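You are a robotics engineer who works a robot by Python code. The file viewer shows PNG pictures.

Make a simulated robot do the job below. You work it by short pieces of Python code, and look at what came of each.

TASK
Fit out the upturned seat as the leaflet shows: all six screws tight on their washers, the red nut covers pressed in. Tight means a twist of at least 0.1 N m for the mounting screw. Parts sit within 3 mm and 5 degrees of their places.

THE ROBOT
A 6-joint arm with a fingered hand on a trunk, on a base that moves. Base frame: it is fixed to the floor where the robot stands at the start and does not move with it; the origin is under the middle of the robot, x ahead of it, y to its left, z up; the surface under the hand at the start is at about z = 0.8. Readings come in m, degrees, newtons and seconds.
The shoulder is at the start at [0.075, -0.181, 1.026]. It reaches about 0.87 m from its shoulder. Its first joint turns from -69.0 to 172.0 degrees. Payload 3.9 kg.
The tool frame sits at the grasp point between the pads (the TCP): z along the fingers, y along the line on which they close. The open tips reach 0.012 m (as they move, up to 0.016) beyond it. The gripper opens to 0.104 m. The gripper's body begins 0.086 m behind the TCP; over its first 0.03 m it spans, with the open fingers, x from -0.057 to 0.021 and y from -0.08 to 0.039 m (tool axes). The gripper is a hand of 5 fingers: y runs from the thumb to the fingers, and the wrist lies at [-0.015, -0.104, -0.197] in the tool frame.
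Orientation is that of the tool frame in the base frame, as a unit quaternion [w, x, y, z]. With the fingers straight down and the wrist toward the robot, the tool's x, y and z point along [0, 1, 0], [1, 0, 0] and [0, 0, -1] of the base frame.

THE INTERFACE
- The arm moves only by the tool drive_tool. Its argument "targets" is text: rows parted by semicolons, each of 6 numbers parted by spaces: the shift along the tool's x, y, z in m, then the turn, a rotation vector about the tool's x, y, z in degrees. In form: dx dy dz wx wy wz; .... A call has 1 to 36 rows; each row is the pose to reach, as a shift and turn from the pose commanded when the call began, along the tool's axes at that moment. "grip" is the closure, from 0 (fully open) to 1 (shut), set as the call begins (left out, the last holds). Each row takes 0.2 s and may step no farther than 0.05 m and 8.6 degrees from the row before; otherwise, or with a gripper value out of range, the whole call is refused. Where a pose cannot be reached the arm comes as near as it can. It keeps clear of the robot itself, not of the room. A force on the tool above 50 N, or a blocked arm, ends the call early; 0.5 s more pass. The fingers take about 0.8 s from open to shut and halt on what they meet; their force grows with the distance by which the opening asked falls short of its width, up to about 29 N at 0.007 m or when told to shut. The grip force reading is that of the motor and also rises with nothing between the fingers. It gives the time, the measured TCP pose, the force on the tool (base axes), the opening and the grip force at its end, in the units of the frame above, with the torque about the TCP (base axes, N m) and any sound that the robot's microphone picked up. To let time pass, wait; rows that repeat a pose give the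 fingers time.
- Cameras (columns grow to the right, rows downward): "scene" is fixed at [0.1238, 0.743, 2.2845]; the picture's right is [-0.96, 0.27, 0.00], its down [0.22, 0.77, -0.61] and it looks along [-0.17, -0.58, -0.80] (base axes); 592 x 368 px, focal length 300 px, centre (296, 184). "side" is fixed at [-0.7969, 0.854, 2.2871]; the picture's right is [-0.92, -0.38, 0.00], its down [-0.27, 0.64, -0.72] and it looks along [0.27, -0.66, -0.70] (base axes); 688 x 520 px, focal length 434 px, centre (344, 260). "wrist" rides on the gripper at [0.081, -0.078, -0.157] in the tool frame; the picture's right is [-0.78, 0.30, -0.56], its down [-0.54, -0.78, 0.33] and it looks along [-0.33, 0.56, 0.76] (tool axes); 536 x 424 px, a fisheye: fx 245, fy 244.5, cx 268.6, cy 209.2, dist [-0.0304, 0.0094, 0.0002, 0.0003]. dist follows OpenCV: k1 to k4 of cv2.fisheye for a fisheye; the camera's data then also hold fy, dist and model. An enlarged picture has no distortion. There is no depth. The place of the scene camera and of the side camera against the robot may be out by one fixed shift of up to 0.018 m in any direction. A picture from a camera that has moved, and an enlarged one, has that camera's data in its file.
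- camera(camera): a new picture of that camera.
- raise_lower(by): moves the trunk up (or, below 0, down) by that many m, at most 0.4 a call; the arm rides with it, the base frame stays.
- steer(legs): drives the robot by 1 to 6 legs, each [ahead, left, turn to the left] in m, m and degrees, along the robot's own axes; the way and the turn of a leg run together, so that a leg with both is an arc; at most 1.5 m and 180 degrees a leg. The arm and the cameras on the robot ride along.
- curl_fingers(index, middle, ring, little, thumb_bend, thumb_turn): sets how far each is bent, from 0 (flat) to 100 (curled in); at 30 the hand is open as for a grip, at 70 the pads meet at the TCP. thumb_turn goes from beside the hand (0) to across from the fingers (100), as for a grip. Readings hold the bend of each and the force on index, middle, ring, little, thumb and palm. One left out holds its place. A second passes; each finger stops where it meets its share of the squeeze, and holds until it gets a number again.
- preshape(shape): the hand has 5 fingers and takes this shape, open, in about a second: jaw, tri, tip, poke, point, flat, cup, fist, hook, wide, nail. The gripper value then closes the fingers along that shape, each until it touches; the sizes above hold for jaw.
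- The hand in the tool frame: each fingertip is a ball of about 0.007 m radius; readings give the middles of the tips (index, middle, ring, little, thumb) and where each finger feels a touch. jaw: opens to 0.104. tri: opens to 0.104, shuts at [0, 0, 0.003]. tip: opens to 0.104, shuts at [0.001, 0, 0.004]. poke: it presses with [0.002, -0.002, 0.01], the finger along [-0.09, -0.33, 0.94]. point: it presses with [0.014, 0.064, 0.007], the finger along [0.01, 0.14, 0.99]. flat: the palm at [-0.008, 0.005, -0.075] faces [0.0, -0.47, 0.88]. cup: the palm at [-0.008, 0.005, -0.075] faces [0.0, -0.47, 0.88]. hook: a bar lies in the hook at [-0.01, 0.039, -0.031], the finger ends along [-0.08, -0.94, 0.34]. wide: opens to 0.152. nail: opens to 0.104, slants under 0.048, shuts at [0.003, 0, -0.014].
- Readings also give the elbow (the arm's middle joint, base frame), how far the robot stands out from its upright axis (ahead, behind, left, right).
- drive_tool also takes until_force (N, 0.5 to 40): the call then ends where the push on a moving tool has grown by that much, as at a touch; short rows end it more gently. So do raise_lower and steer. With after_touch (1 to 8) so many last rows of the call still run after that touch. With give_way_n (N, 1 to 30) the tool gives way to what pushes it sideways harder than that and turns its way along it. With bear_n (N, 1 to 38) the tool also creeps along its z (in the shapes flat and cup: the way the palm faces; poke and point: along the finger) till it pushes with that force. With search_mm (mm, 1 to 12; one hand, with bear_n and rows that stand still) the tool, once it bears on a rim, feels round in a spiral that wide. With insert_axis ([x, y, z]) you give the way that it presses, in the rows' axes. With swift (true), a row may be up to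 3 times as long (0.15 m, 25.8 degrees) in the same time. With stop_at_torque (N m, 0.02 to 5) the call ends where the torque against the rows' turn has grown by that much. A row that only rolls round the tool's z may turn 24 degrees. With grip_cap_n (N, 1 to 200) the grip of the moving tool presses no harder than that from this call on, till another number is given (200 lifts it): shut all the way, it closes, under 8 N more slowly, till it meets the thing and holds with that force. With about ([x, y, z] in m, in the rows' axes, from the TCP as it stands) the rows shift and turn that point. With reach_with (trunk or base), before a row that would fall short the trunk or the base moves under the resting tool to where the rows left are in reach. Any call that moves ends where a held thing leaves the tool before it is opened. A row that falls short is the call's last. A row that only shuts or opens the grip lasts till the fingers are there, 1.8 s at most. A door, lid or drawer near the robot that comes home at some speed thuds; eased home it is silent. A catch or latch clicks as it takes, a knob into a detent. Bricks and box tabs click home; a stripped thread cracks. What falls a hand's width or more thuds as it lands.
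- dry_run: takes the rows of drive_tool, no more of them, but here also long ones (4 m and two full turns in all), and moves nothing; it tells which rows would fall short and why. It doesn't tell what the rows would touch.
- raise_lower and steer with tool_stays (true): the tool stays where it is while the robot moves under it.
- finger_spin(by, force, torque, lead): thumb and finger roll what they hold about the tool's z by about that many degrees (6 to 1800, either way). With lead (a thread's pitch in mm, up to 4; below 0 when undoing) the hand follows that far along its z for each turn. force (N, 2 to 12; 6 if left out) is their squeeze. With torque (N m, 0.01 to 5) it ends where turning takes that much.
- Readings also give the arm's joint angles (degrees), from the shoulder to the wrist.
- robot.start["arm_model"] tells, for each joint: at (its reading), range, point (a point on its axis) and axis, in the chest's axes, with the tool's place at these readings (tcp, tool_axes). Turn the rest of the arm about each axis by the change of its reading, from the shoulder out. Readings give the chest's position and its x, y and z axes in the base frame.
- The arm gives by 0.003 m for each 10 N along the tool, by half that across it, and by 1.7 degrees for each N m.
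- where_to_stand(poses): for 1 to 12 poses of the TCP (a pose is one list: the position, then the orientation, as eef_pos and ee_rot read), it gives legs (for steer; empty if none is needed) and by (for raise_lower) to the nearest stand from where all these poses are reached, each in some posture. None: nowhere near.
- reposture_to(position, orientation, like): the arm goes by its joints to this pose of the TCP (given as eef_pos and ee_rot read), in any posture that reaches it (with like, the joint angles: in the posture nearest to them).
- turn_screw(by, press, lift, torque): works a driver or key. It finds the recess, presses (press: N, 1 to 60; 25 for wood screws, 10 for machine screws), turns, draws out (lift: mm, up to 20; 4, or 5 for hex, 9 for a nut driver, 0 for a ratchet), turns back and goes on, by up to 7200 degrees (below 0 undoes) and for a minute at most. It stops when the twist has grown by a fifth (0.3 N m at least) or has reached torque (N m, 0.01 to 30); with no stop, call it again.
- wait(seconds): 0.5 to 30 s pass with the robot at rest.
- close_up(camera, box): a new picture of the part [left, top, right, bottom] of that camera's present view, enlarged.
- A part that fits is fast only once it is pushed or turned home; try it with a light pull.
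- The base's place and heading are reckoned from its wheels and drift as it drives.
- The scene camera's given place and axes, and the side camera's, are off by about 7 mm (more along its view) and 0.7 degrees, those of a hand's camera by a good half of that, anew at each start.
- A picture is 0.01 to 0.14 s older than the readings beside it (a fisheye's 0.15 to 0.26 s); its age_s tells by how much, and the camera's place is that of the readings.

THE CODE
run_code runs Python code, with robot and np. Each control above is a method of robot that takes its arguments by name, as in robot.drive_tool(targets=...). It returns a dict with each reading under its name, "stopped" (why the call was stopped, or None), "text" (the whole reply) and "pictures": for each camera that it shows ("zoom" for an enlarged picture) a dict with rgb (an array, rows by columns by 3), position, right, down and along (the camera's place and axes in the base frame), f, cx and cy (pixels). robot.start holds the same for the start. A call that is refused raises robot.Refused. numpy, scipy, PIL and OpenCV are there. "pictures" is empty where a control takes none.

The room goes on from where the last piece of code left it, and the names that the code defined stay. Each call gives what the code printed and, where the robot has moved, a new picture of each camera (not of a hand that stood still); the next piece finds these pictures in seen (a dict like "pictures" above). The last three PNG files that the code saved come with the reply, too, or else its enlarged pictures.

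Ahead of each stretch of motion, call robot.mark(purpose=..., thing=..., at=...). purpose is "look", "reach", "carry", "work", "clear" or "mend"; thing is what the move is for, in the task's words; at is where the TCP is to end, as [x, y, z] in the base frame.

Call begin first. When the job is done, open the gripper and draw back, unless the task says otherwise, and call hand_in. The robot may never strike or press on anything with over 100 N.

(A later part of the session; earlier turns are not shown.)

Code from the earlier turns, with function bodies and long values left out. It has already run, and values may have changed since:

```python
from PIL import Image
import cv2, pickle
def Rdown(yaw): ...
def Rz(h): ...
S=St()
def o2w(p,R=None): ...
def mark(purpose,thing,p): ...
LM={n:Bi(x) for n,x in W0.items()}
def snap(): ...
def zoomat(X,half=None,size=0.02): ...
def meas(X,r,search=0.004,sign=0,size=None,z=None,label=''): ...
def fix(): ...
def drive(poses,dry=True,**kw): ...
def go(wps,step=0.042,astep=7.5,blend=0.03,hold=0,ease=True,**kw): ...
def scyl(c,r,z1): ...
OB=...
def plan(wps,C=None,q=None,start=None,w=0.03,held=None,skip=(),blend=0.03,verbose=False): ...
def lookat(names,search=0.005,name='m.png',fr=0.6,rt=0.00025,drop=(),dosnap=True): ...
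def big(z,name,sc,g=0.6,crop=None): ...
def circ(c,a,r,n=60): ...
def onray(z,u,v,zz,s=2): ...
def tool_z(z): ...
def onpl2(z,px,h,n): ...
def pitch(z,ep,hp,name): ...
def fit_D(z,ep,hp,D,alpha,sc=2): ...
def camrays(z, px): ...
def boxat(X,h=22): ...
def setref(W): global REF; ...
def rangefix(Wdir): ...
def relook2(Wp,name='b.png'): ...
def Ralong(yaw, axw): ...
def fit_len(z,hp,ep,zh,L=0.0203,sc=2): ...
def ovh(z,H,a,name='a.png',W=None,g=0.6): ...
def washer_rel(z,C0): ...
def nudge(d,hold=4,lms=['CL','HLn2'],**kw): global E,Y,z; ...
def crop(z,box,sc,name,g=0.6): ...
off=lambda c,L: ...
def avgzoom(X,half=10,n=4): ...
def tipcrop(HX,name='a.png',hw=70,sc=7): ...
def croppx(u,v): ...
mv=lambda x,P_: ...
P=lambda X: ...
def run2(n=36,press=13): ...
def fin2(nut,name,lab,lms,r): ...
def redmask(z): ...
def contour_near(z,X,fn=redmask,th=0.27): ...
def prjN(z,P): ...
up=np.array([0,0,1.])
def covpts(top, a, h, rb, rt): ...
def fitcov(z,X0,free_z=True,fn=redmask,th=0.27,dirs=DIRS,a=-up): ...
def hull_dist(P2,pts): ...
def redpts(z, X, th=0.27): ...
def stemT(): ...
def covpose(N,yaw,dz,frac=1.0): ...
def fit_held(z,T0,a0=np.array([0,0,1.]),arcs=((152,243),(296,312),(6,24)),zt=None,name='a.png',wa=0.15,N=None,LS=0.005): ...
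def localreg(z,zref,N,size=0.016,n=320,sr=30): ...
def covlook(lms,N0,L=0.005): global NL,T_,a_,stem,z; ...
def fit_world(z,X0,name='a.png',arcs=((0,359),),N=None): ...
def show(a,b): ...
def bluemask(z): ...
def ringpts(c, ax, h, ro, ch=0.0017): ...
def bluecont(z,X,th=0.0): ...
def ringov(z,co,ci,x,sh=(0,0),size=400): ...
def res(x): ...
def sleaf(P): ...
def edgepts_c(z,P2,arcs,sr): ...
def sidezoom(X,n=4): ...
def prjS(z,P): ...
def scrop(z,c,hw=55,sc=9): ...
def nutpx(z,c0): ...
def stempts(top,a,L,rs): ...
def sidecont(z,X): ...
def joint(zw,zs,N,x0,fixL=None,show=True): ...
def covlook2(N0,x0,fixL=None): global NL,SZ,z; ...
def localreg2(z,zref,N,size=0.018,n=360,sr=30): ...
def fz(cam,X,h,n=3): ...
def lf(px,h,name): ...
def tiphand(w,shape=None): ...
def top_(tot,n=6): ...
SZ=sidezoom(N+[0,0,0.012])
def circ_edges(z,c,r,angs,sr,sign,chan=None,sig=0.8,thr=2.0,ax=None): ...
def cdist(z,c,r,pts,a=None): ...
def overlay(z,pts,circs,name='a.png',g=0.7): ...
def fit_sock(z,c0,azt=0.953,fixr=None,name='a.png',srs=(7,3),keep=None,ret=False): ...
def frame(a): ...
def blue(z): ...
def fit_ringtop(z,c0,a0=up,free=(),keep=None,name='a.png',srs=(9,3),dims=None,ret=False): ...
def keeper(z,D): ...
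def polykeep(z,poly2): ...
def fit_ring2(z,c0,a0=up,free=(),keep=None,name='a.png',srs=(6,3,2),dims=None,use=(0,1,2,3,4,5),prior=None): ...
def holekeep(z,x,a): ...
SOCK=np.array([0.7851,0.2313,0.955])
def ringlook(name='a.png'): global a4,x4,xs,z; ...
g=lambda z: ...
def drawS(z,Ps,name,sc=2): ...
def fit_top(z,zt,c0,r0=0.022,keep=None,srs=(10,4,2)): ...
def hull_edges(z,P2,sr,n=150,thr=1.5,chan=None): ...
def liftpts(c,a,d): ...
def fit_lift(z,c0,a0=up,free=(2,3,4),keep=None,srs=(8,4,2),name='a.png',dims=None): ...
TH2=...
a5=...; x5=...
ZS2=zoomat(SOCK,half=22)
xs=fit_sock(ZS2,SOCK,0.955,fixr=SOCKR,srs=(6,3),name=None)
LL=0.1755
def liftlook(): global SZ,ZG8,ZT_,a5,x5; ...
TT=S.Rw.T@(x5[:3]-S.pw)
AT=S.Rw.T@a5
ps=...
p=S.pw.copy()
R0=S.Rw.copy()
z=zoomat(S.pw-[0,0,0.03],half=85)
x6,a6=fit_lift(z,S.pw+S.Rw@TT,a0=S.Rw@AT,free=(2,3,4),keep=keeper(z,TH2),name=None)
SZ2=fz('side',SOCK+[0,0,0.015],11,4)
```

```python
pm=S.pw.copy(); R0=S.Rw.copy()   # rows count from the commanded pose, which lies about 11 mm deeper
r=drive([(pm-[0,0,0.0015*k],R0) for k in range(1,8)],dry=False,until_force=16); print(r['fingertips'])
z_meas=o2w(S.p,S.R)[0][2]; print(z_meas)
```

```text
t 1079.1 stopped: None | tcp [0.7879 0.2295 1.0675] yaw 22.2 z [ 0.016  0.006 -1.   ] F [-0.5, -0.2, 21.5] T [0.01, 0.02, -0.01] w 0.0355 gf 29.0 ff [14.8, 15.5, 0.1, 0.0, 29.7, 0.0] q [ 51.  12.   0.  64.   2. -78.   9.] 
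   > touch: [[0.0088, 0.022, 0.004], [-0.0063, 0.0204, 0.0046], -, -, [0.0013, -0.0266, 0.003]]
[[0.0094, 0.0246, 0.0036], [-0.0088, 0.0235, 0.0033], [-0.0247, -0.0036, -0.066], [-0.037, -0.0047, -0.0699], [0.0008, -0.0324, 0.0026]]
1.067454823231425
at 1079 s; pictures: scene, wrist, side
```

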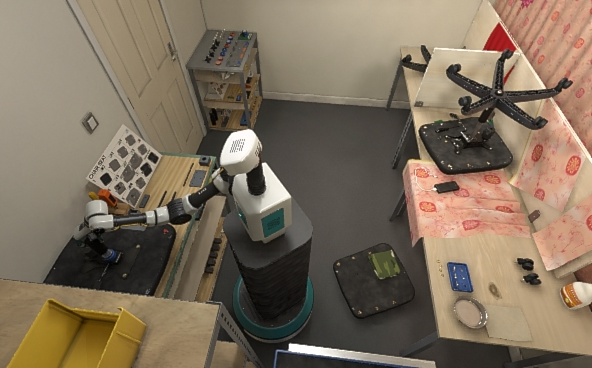

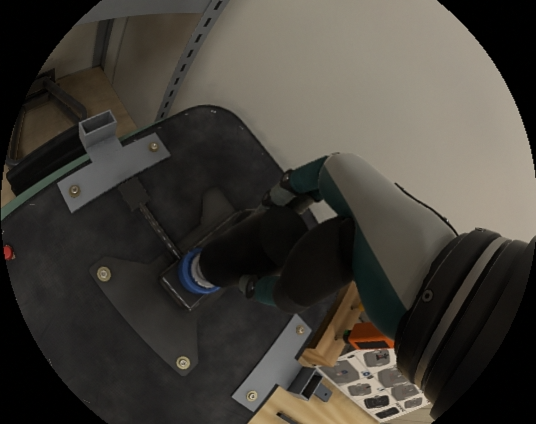

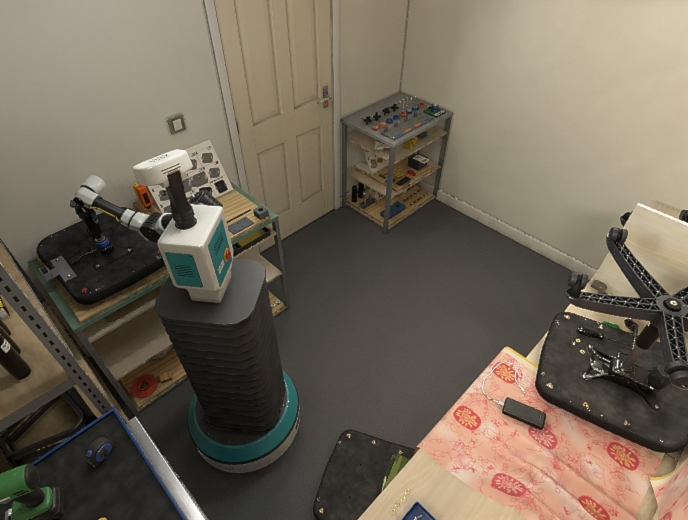

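```python
pm=S.pw.copy(); R0=S.Rw.copy()
r=drive([(pm+[0,0,dz],R0) for dz in(0.005,0.01,0.015,0.019,0.022,0.024,0.0255,0.0255,0.0255,0.0255,0.0255)],dry=False)
lookat(['HML2','HMR2','HLn2','HLf2','HRn2']); z=zoomat(S.pw-[0,0,0.03],half=85)
x6,a6=fit_lift(z,S.pw+S.Rw@TT,a0=S.Rw@AT,free=(2,3,4),keep=keeper(z,TH2),name=None); print('tip - socket',((x6[:3]-a6*LL-SOCK)*1000).round(2))
SZ3=fz('side',SOCK+[0,0,0.015],11,4); Image.fromarray(np.hstack([g(SZ2),g(SZ3)])).save('b.png')
```

```text
t 1081.4 stopped: None | tcp [0.7865 0.2325 1.0742] yaw 22.4 z [-0.001 -0.008 -1.   ] F [0.5, 0.2, -4.9] T [-0.04, -0.08, 0.0] w 0.0348 gf 28.6 ff [14.5, 13.7, 0.1, 0.0, 26.6, 0.0] q [ 52.  12.   0.  65.   1. -81.   9.] 
   > mean force: [0.46, 0.16, -5.17]
   > touch: [[0.0099, 0.0215, 0.004], [-0.0065, 0.021, 0.0051], -, -, [0.001, -0.0272, 0.0028]]
HML2 [0.2 0.1] r4.37 f0.89 | HMR2 [ 0.2 -0.5] r4.38 f1.00 | HLn2 [0.4 0.7] r4.47 f0.56 | HLf2 [0.8 0.7] r4.34 f0.92 | HRn2 [ 0.4 -1.1] r4.34 f1.00 | 
used ['HML2', 'HMR2', 'HLf2', 'HRn2'] | cmd [0.7877 0.2312 1.0843]
dc [0.23 6.81 2.77 3.96 7.22 3.  ] sd [0.36 0.3  0.59 0.72 0.65 0.85] rms mm 0.05 tips [2.  0.8 1. ] T [ 0.8 -3.7 -0.  -0.   0.1 17.6]
 view 370 dv [-0.02 -0.18 -1.3   0.77  0.49 -0.33] rms 0.02 4
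tool [0.7883 0.2323 1.0732] yaw 22.38 z [-0.0014 -0.0057 -1.    ] vs reading mm [ 1.8 -0.2 -0.9]
lift top [ 785.29  234.96 1104.86] axis [0.0016 0.0248 0.9997] dims [ 22.   25.   25.  104.8] med 0.15 73 84 tool [  3.48  -1.92 -31.62] [ 0.0175  0.0075 -0.9998]
tip - socket [ -0.09  -0.69 -25.58]
at 1081 s; pictures: scene, wrist, side, m.png, b.png
```

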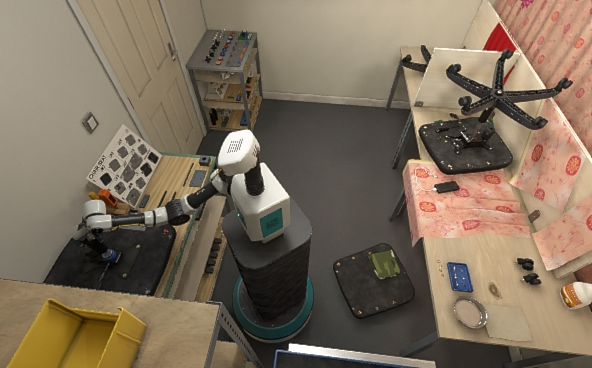

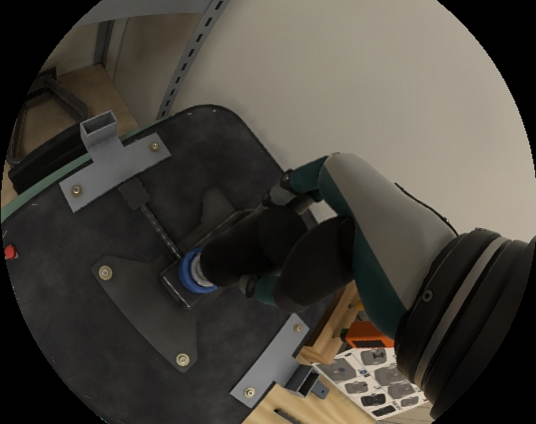

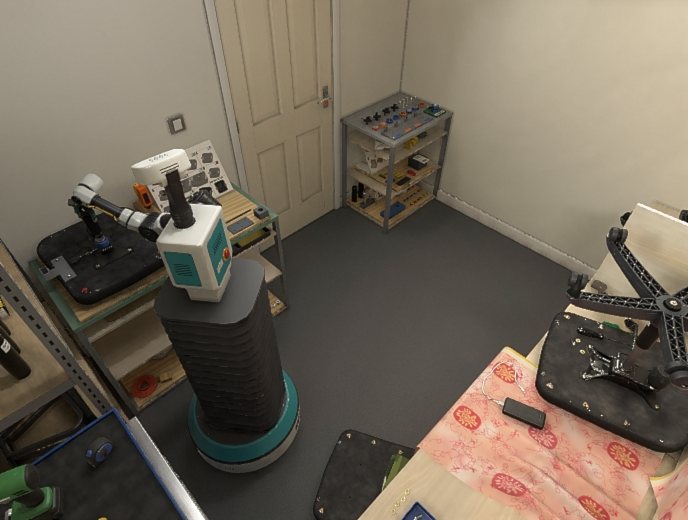

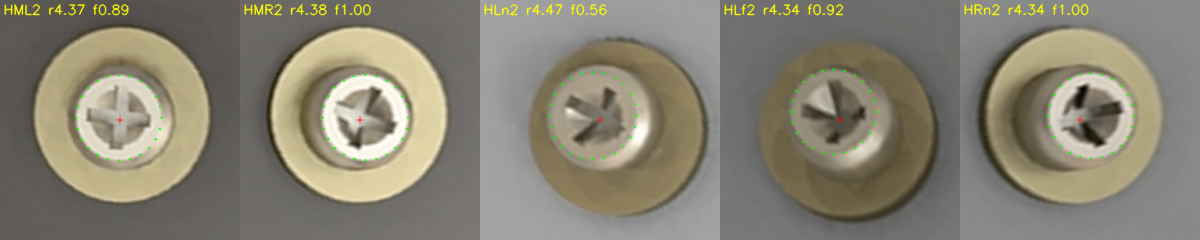

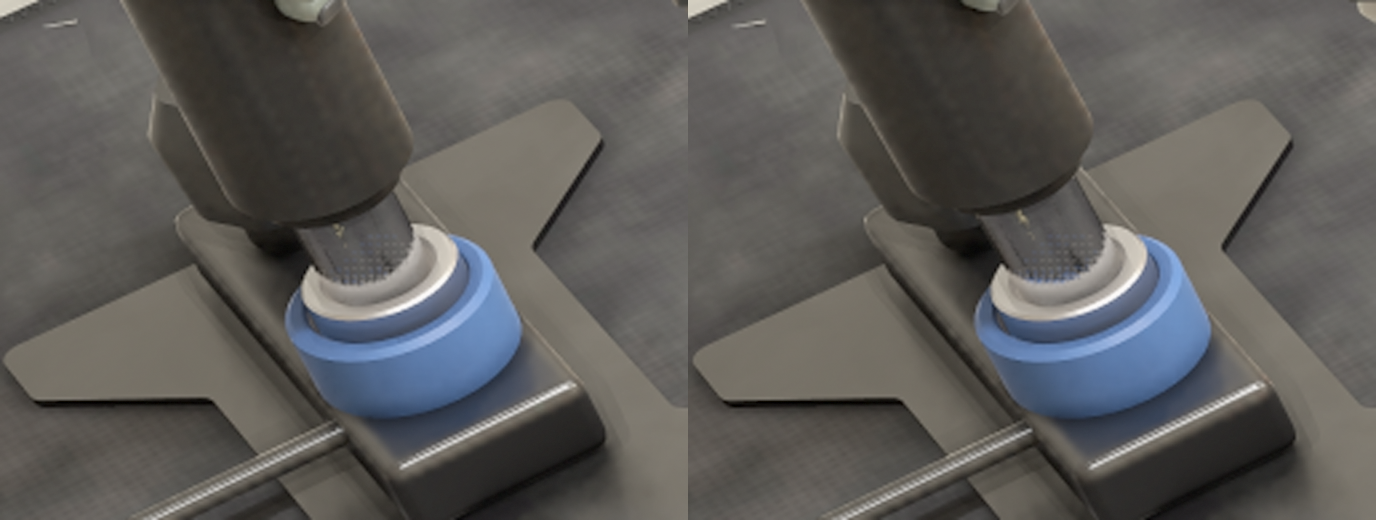

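```python
p=S.pw+[-0.0002,-0.003,0]; R0=S.Rw.copy()
ps=[(p+[0,0.001,-0.001],R0)]+[(p-[0,0,dz],R0) for dz in(0.003,0.005,0.007,0.009,0.012,0.015,0.018,0.021,0.024,0.027,0.03,0.033,0.036,0.039)]
r=drive(ps,dry=False,until_force=38); print(r['fingertips']); CMDDEEP=r['stopped']
lookat(['HML2','HMR2','HLn2','HLf2','HRn2']); z=zoomat(S.pw-[0,0,0.03],half=85)
x6,a6=fit_lift(z,S.pw+S.Rw@(TT-[0,0,0.004]),a0=up,free=(2,3,4),keep=keeper(z,TH2),name=None,srs=(14,8,4,2)); print('tip - socket',((x6[:3]-a6*LL-SOCK)*1000).round(2))
SZ3=fz('side',SOCK+[0,0,0.015],11,4); Image.fromarray(np.hstack([g(SZ2),g(SZ3)])).save('b.png')
```

```text
t 1085.0 stopped: None | tcp [0.7959 0.2167 1.0378] yaw 21.9 z [ 0.004 -0.012 -1.   ] F [6.1, -14.3, 2.9] T [0.17, -0.17, -0.01] w 0.0217 gf 28.8 ff [11.5, 0.1, 0.1, 0.0, 15.5, 0.0] q [ 49.  12.   0.  63.   2. -76.   9.] 
   > touch: [[0.0097, 0.0121, 0.0026], -, -, -, [-0.0021, -0.0031, -0.0055]]
[[0.0067, 0.0153, 0.0019], [-0.0089, 0.0066, -0.002], [-0.0247, -0.0036, -0.066], [-0.037, -0.0047, -0.0699], [-0.0035, -0.0025, -0.0041]]
HML2 [-3.4  5. ] r4.46 f0.31 | HMR2 [-2.7  0.3] r4.14 f0.43 | HLn2 [-3.2  5.1] r4.40 f0.39 | HLf2 [-4.5  4.7] r4.25 f0.47 | HRn2 [-2.2  5. ] r4.12 f0.43 | 
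used [] | cmd [0.7881 0.2293 1.0342]
tool [0.795  0.22   1.0386] yaw 21.84 z [ 0.0111 -0.0055 -0.9999] vs reading mm [-0.9  3.3  0.8]
lift top [ 784.03  220.64 1079.53] axis [-0.0295 -0.048   0.9984] dims [ 22.   25.   25.  104.8] med 0.72 14 13 tool [  4.26  -9.6  -41.03] [-0.0428 -0.037  -0.9984]
tip - socket [  4.12  -2.24 -50.69]
at 1086 s; pictures: scene, wrist, side, m.png, b.png
```

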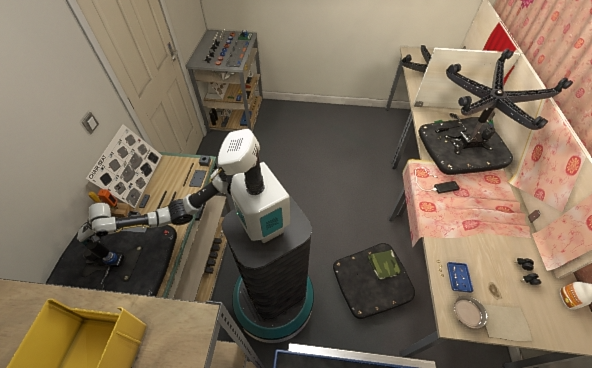

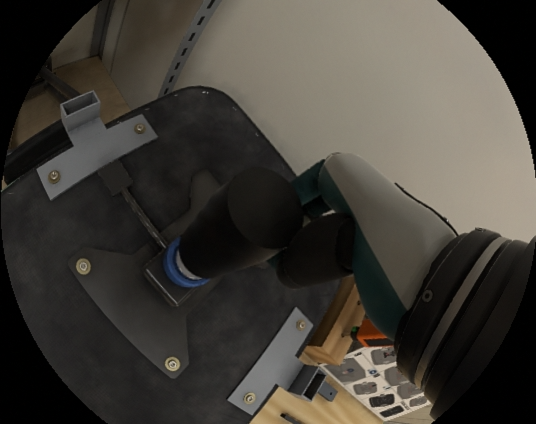

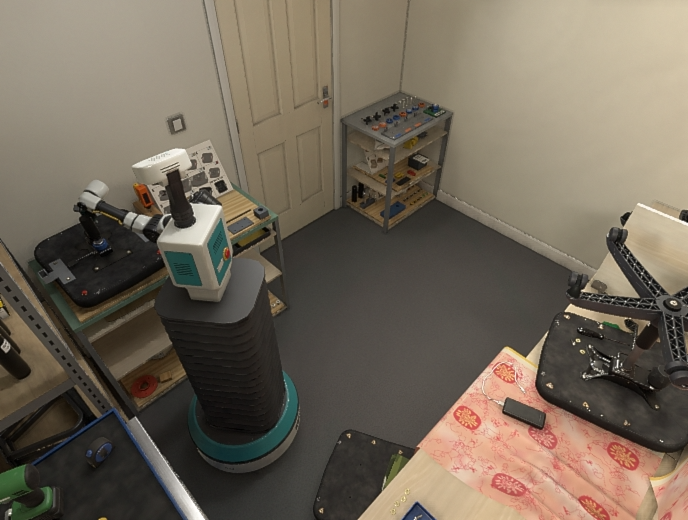

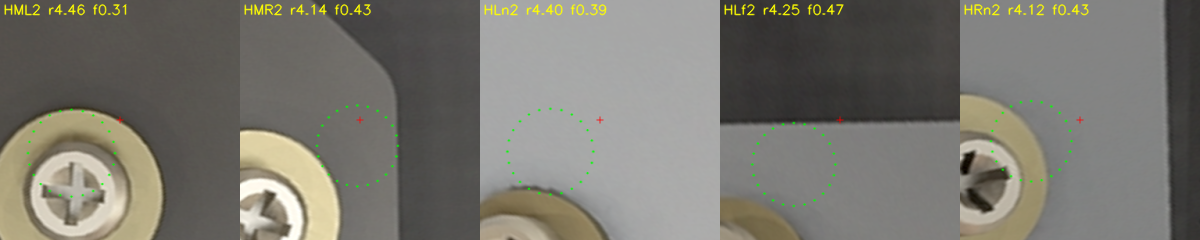

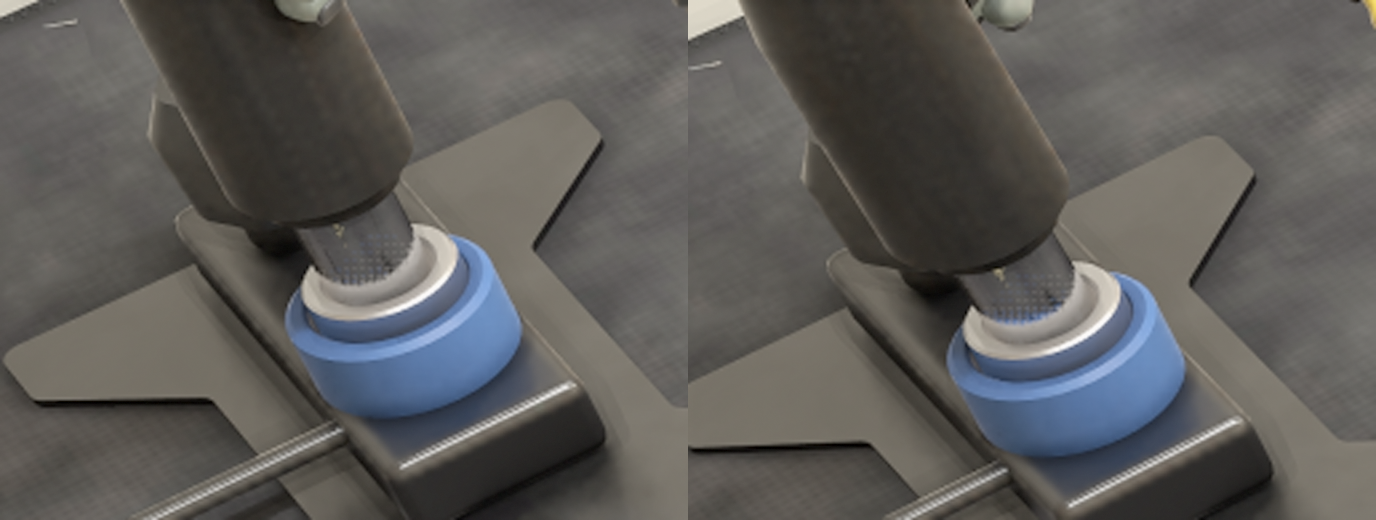

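```python
print(S.r['text'][:900])
LM0={k:v.copy() for k,v in LM.items()}
ims=[];D={}
for n in('HML2','HMR2','HLn2','HLf2','HRn2','HRf2'):
    try:
        m=meas(LM[n]+[-0.011,0.008,0],0.0043,0.007,label=n); D[n]=m['Y']; print(n,((m['Y']-LM[n])*1000).round(1),round(m['r']*1000,2) if m['r']<1 else m['r'],m['fr']); ims.append(m['im'])
    except Exception as e: print(n,e)
Image.fromarray(np.hstack(ims)).save('c.png')
ZX=zoomat(S.pw+[-0.02,0.02,0.02],half=110); big(ZX,'a.png',2,0.5)
SZ4=fz('side',SOCK+[0,0,0.11],24,4); Image.fromarray(cv2.resize(np.clip(255*(SZ4['rgb']/255.)**0.55,0,255).astype('uint8'),None,fx=2,fy=2,interpolation=cv2.INTER_CUBIC)).save('b.png')
```

```text
clock: 1085.0
eef_pos: [0.8179, -0.1085, 1.0379]
ee_rot: [0.004, 0.714, 0.7, -0.005]
force: [6.1, -14.3, 2.9]
wrist_torque: [0.17, -0.17, -0.01]
grip_width: 0.0217
grip_force: 28.8
shape: tri
bend: [66.0, 72.0, 100.0, 100.0, 63.0, 100.0]
finger forces: [11.5, 0.1, 0.1, 0.0, 15.5, 0.0]
fingertips: [[0.0067, 0.0153, 0.0019], [-0.0089, 0.0066, -0.002], [-0.0247, -0.0036, -0.066], [-0.037, -0.0047, -0.0699], [-0.0035, -0.0025, -0.0041]]
touch: [[0.0097, 0.0121, 0.0026], -, -, -, [-0.0021, -0.0031, -0.0055]]
joint angles: [49.2, 12.5, 0.0, 63.3, 1.7, -76.3, 9.3]
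elbow: [0.4152, -0.0939, 1.1424]
joints allow a turn about the tool's z of: [70.0, -50.0]
trunk travel left (down, up): [-0.433, 0.024]
robot x, y, heading: [0.08, 0.0832, 15.3]
stands out: [0.71, 0.32, 0.284, 0.44]
chest position: [0.0602, 0.067, 1.3293]
chest axes: [[0.9654, 0.2606, -0.0043], [-0.2606, 0.9654, 0.0068], [0.0059, -0.0
HML2 [-12.5   9.7   0. ] 4.35 0.9027777777777778
HMR2 [-9.   9.8  0. ] 4.36 1.0
HLn2 [-15.   10.6   0. ] 4.42 0.6111111111111112
HLf2 [-15.   13.7   0. ] 4.33 0.9027777777777778
HRn2 [-6.4 10.4  0. ] 4.33 1.0
HRf2 [-6.5 13.9  0. ] 4.32 0.9305555555555556
at 1086 s; pictures: c.png, a.png, b.png
```

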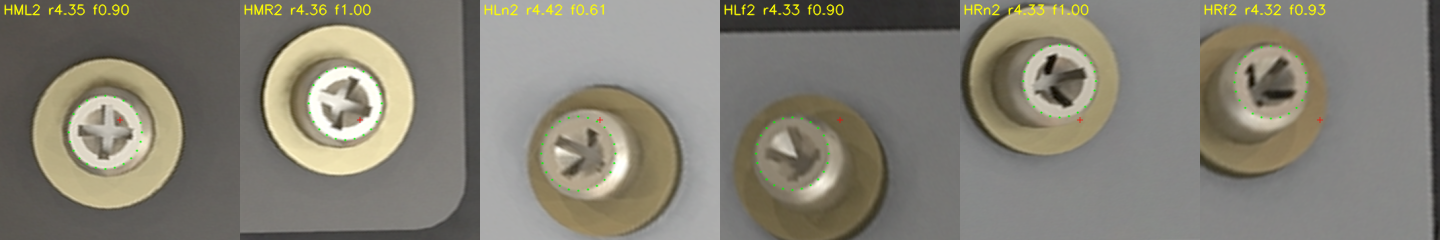

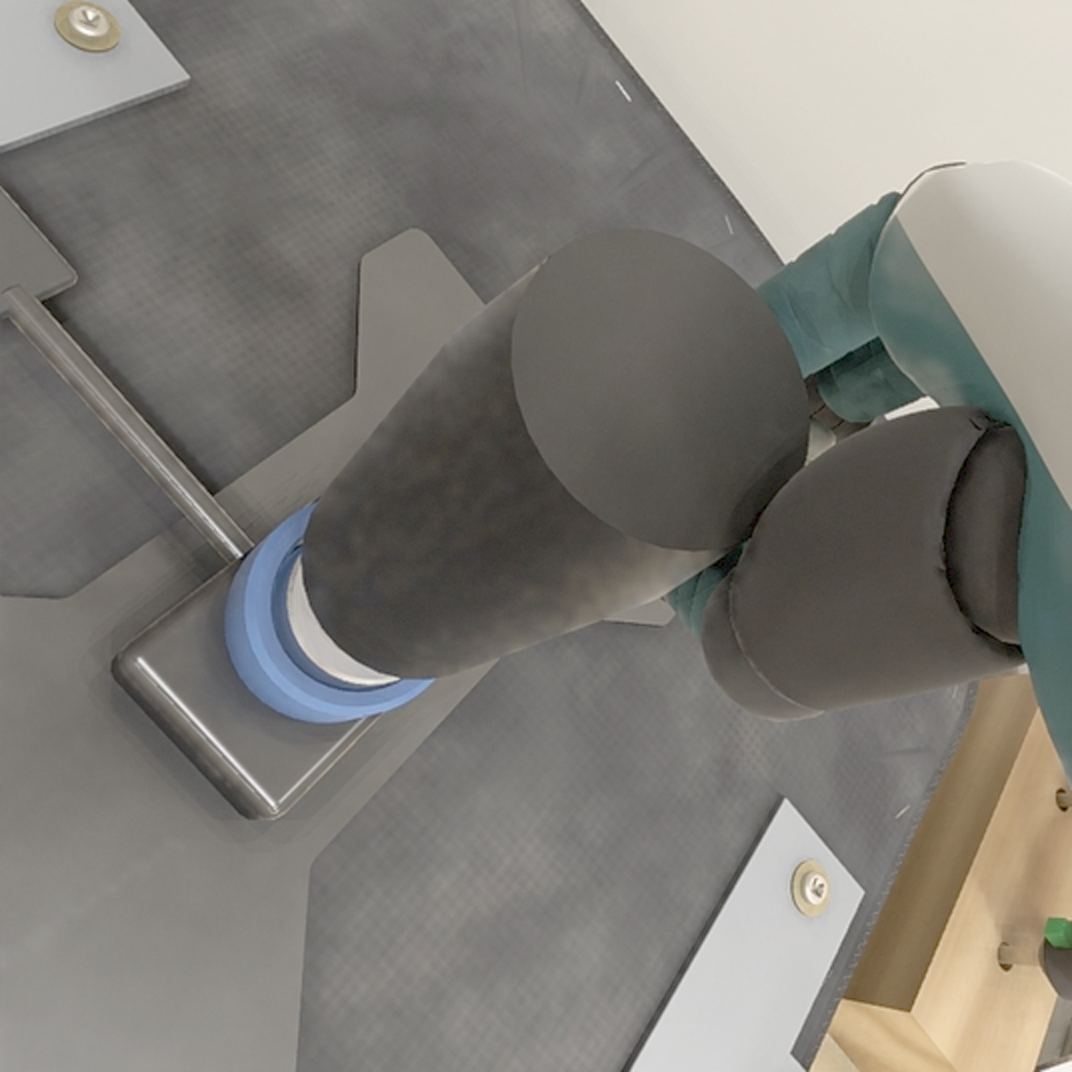

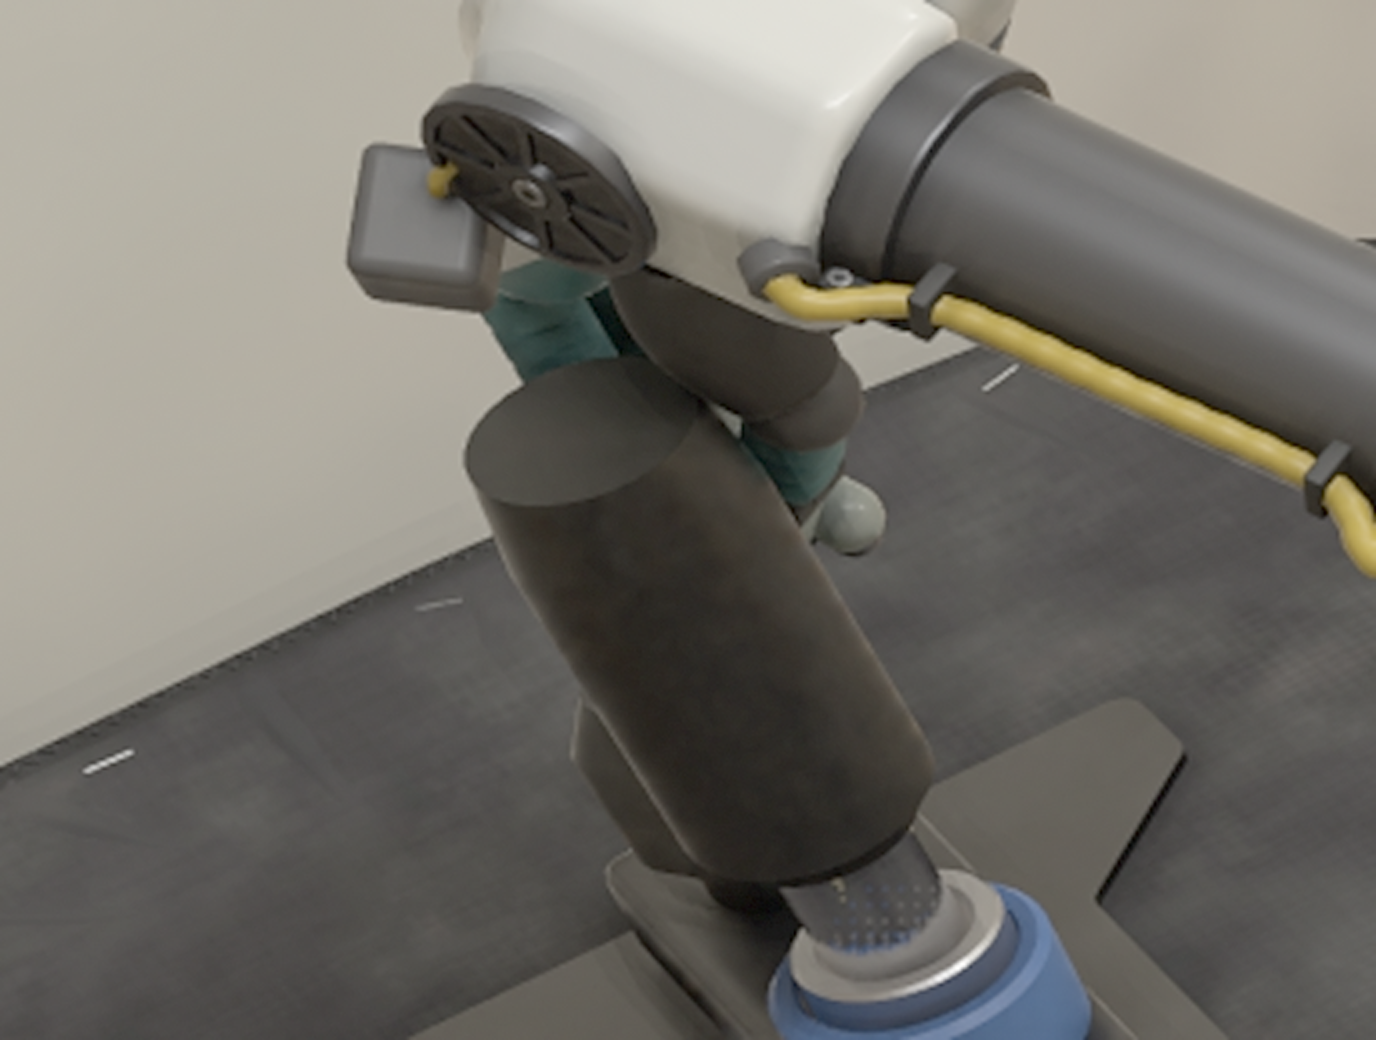

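```python
mark('clear','gas lift',S.pw+S.Rw@np.array([-0.03,0,0]))
pm=S.pw.copy(); R0=S.Rw.copy(); d=np.array([0.50,-0.866,0])
r=drive([(pm+d*s_+[0,0,s_*0.1],R0) for s_ in(0.005,0.011,0.018,0.026,0.034,0.040,0.044,0.044,0.044,0.044)]); print(r['fingertips'])
# the seat has moved: carry its landmarks along under new names
A_=np.array([LM[n][:2] for n in D]); B_=np.array([D[n][:2] for n in D])
snap(); fix(); ims=[];D2={}
for n in D:
    try:
        m=meas(D[n],0.0043,0.007,label=n); D2[n]=m['Y']; print(n,((m['Y']-LM[n])*1000).round(1),round(m['r'],2),round(m['fr'],2)); ims.append(m['im'])
    except Exception as e: print(n,e)
Image.fromarray(np.hstack(ims)).save('c.png')
ZX=zoomat(SOCK+[-0.011,0.012,0.075],half=100); big(ZX,'a.png',2,0.5)
SZ5=fz('side',SOCK+[0,0,0.015],11,4); Image.fromarray(np.hstack([g(SZ2),g(SZ5)])).save('b.png')
```

```text
t 1087.9 stopped: stopped in row 5: the held thing left the tool; the commanded pose is now the measured one | tcp [0.7969 0.2126 1.0374] yaw 22.4 z [-0.003 -0.007 -1.   ] F [0.4, -0.7, -0.4] T [0.02, -0.01, 0.01] w 0.0001 gf 28.9 ff [0.0, 0.0, 0.0, 0.1, 0.0, 0.0] q [ 49.  14.   0.  63.   4. -76.   8.] 
   > stopped in row 5: the held thing left the tool; the commanded pose is now the measured one
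[[0.0092, 0.0015, 0.0026], [-0.0096, -0.0065, -0.0017], [-0.0247, -0.0036, -0.066], [-0.037, -0.0047, -0.0699], [0.0, 0.0052, -0.0028]]
tool [0.7977 0.2113 1.0376] yaw 22.34 z [-0.0008 -0.0059 -1.    ] vs reading mm [ 0.8 -1.3  0.2]
HML2 [-11.9   9.3   0. ] 0.0 0.92
HMR2 [-8.2  9.2  0. ] 0.0 1.0
HLn2 [-15.9   8.6   0. ] 0.0 0.28
HLf2 [-14.6  13.5   0. ] 0.0 0.94
HRn2 [-5.4  9.5  0. ] 0.0 1.0
HRf2 [-4.8 12.6  0. ] 0.0 0.92
at 1088 s; pictures: scene, wrist, side, c.png, a.png, b.png
```

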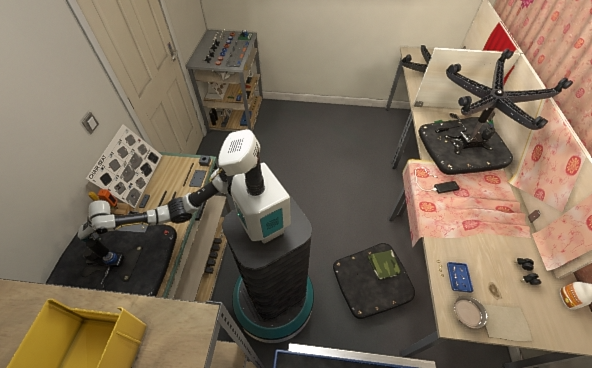

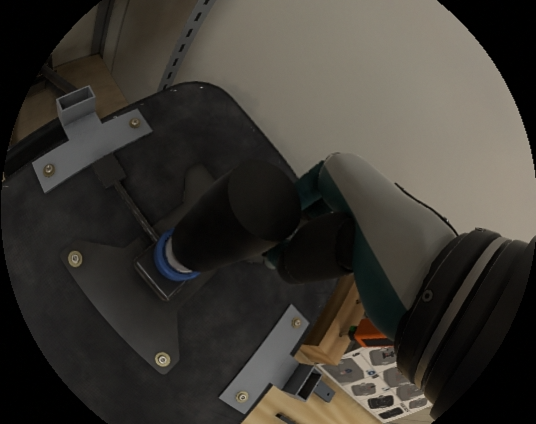

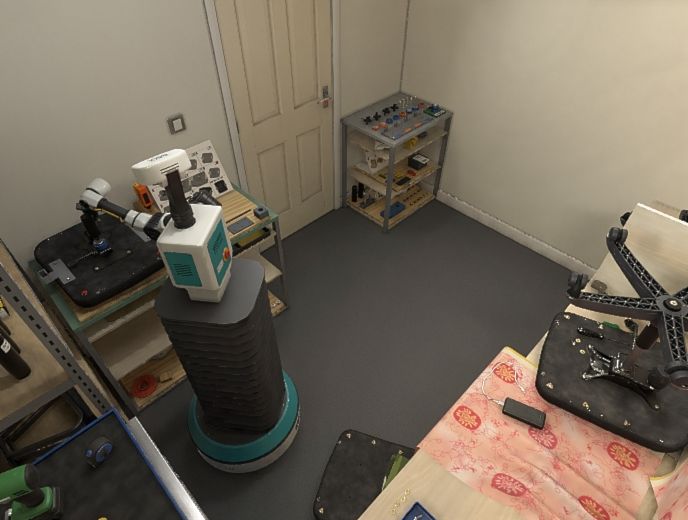

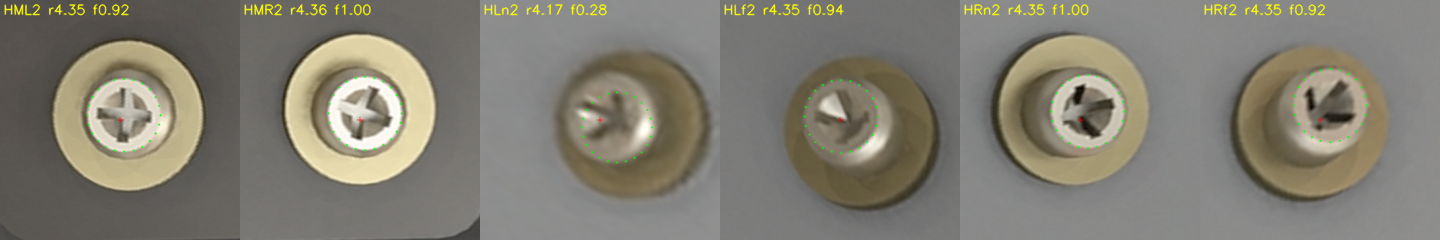

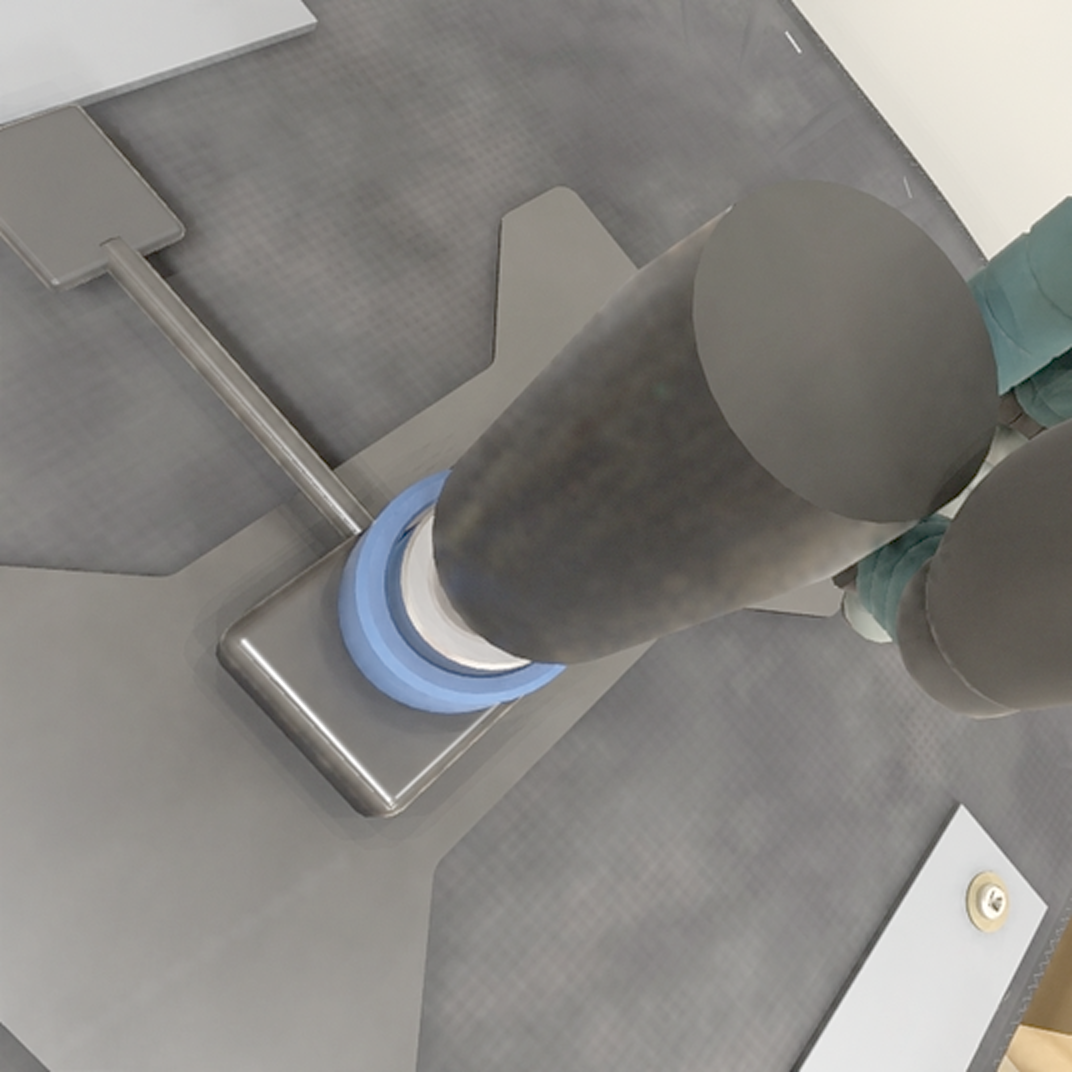

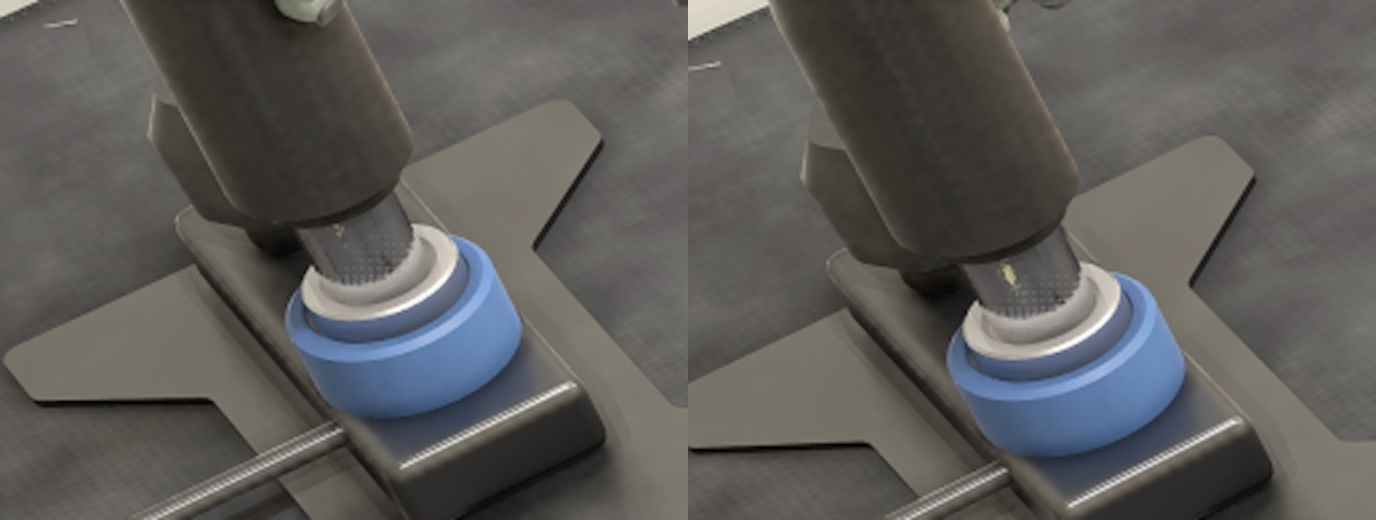

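```python
def rigid(D):
    ns=list(D); A=np.array([LM[n][:2] for n in ns]); B=np.array([D[n][:2] for n in ns]); a,b=A-A.mean(0),B-B.mean(0)
    th=np.degrees(np.arctan2((a[:,0]*b[:,1]-a[:,1]*b[:,0]).sum(),(a*b).sum())); T=lambda X:np.r_[B.mean(0),0]+Rz(th)@(np.array(X)-np.r_[A.mean(0),0])
    print('turn %.2f'%th,'res',[(n,((D[n]-T(LM[n]))[:2]*1000).round(1).tolist()) for n in ns]); return T
D2.pop('HLn2'); TS=rigid(D2); SK=TS(SOCK); print(SK,(SK-SOCK)*1000)
c0=onray(ZX,846,351,1.1); print(c0)
x7,a7=fit_lift(ZX,c0,free=(2,3,4),srs=(14,8,4,2)); print('tip - socket',((x7[:3]-a7*LL-SK)*1000).round(2),'tilt',np.degrees(np.arccos(a7[2])).round(2))
```

```text
turn 1.42 res [('HML2', [-0.1, 0.3]), ('HMR2', [-0.2, 0.1]), ('HLf2', [0.1, 0.4]), ('HRn2', [-0.2, -0.2]), ('HRf2', [0.5, -0.6])]
[0.7752 0.2428 0.955 ] [-9.9263 11.458   0.    ]
[0.7721 0.2437 1.1   ]
lift top [ 774.66  243.37 1099.92] axis [-0.0036  0.0021  1.    ] dims [ 22.   25.   25.  104.8] med 0.14 106 140 tool [ 38.16  -9.32 -62.47] [-0.0019 -0.0055 -1.    ]
tip - socket [  0.12   0.25 -30.58] tilt 0.24
at 1088 s; pictures: a.png
```

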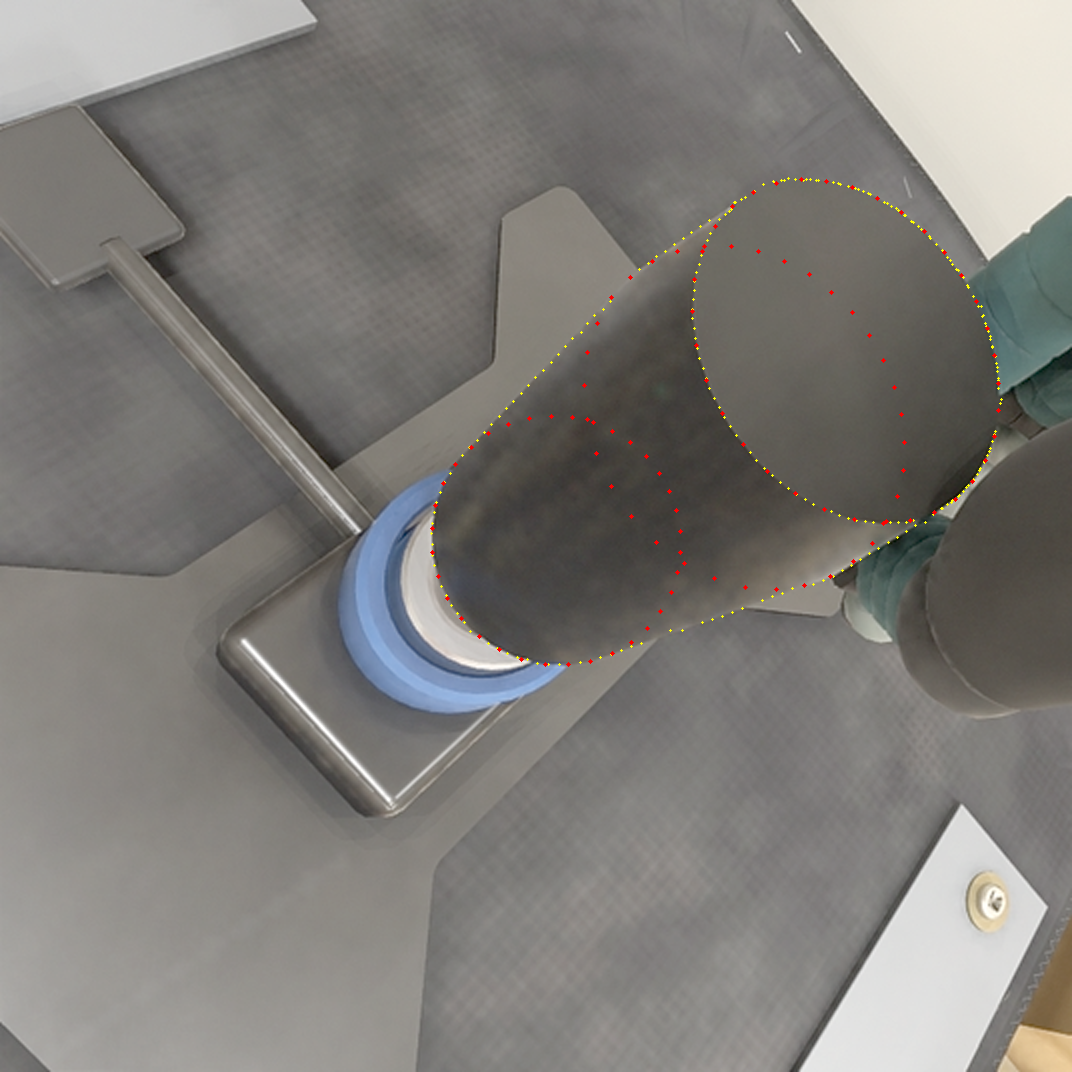

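```python
OB['lift']=scyl(SK[:2],0.025,1.10)
pm=S.pw.copy(); R0=S.Rw.copy()
pE=np.array([0.68,0.03,1.13])
w1=[(pm+[0.012,-0.036,0.004],R0)]
w2=[(np.array([0.78,0.11,1.085]),Rdown(16)),(pE,Rdown(8))]
print(plan(w1+w2,w=0.0)); print(plan(w2,start=w1[0],w=0.045))
mark('clear','gas lift',pE)
go(w1,step=0.016)
go(w2,step=0.036,blend=0.04,hold=4,grip=0.0)
snap(); fix(); D3={}; ims=[]
for n in('HML2','HMR2','HLn2','HLf2','HRn2','HRf2'):
    try:
        m=meas(TS(LM[n]),0.0043,0.005,label=n); print(n,((m['Y']-TS(LM[n]))*1000).round(1),round(m['fr'],2)); ims.append(m['im'])
        if m['fr']>0.7: D3[n]=m['Y']
    except Exception as e: print(n,e)
Image.fromarray(np.hstack(ims)).save('c.png')
ZX=zoomat(SK+[0,0,0.06],half=70); big(ZX,'a.png',2,0.55)
ZW=fz('side',(0.77,0.23,0.92),62,3); Image.fromarray(cv2.resize(g(ZW),None,fx=2,fy=2,interpolation=cv2.INTER_CUBIC)).save('b.png')
```

```text
n 8 margin 16 err 0.0002 elbow_z 1.11 maxdq 10 det -36..-8 q [ 17.  55.   0. 118.  35. -97.  46.]
    lift 0.011(hand9@0), knob 0.061(tip@0), sock 0.075(tip@0), ring 0.082(tip@0)
n 7 margin 16 err 0.0002 elbow_z 1.11 maxdq 11 det -36..-8 q [ 17.  55.   0. 118.  35. -97.  46.]
    lift 0.044(hand9@0), knob 0.063(tip@0), sock 0.101(tip@0), ring 0.104(tip@0)
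t 1089.1 stopped: None | tcp [0.8098 0.1768 1.0402] yaw 22.4 z [-0.003 -0.007 -1.   ] F [-0.8, 0.4, -0.5] T [0.0, -0.01, 0.01] w 0.0001 gf 29.0 ff [0.1, 0.1, 0.0, 0.1, 0.1, 0.0] q [ 49.  18.   0.  64.   8. -76.   6.] 
t 1092.2 stopped: None | tcp [0.6797 0.0298 1.1308] yaw 7.8 z [-0.003 -0.005 -1.   ] F [0.7, -0.3, 0.0] T [0.03, 0.01, 0.01] w 0.0979 gf 0.1 ff [0.0, 0.1, 0.0, 0.0, 0.1, 0.1] q [  19.   52.    0.  118.   33. -100.   44.] 
   > mean force: [-0.22, 0.12, -0.29]
tool [0.682  0.0298 1.1286] yaw 7.92 z [-0.0034 -0.0049 -1.    ] vs reading mm [ 2.3 -0.1 -2.3]
HML2 [-0.6 -1.1  0. ] 0.92
HMR2 [-0.3 -0.7  0. ] 0.92
HLn2 [-0.5 -3.   0. ] 0.44
HLf2 [-2.8 -1.9  0. ] 0.29
HRn2 [-0.2 -0.7  0. ] 0.89
HRf2 [-0.4 -0.4  0. ] 0.93
at 1098 s; pictures: scene, wrist, side, c.png, a.png, b.png
```

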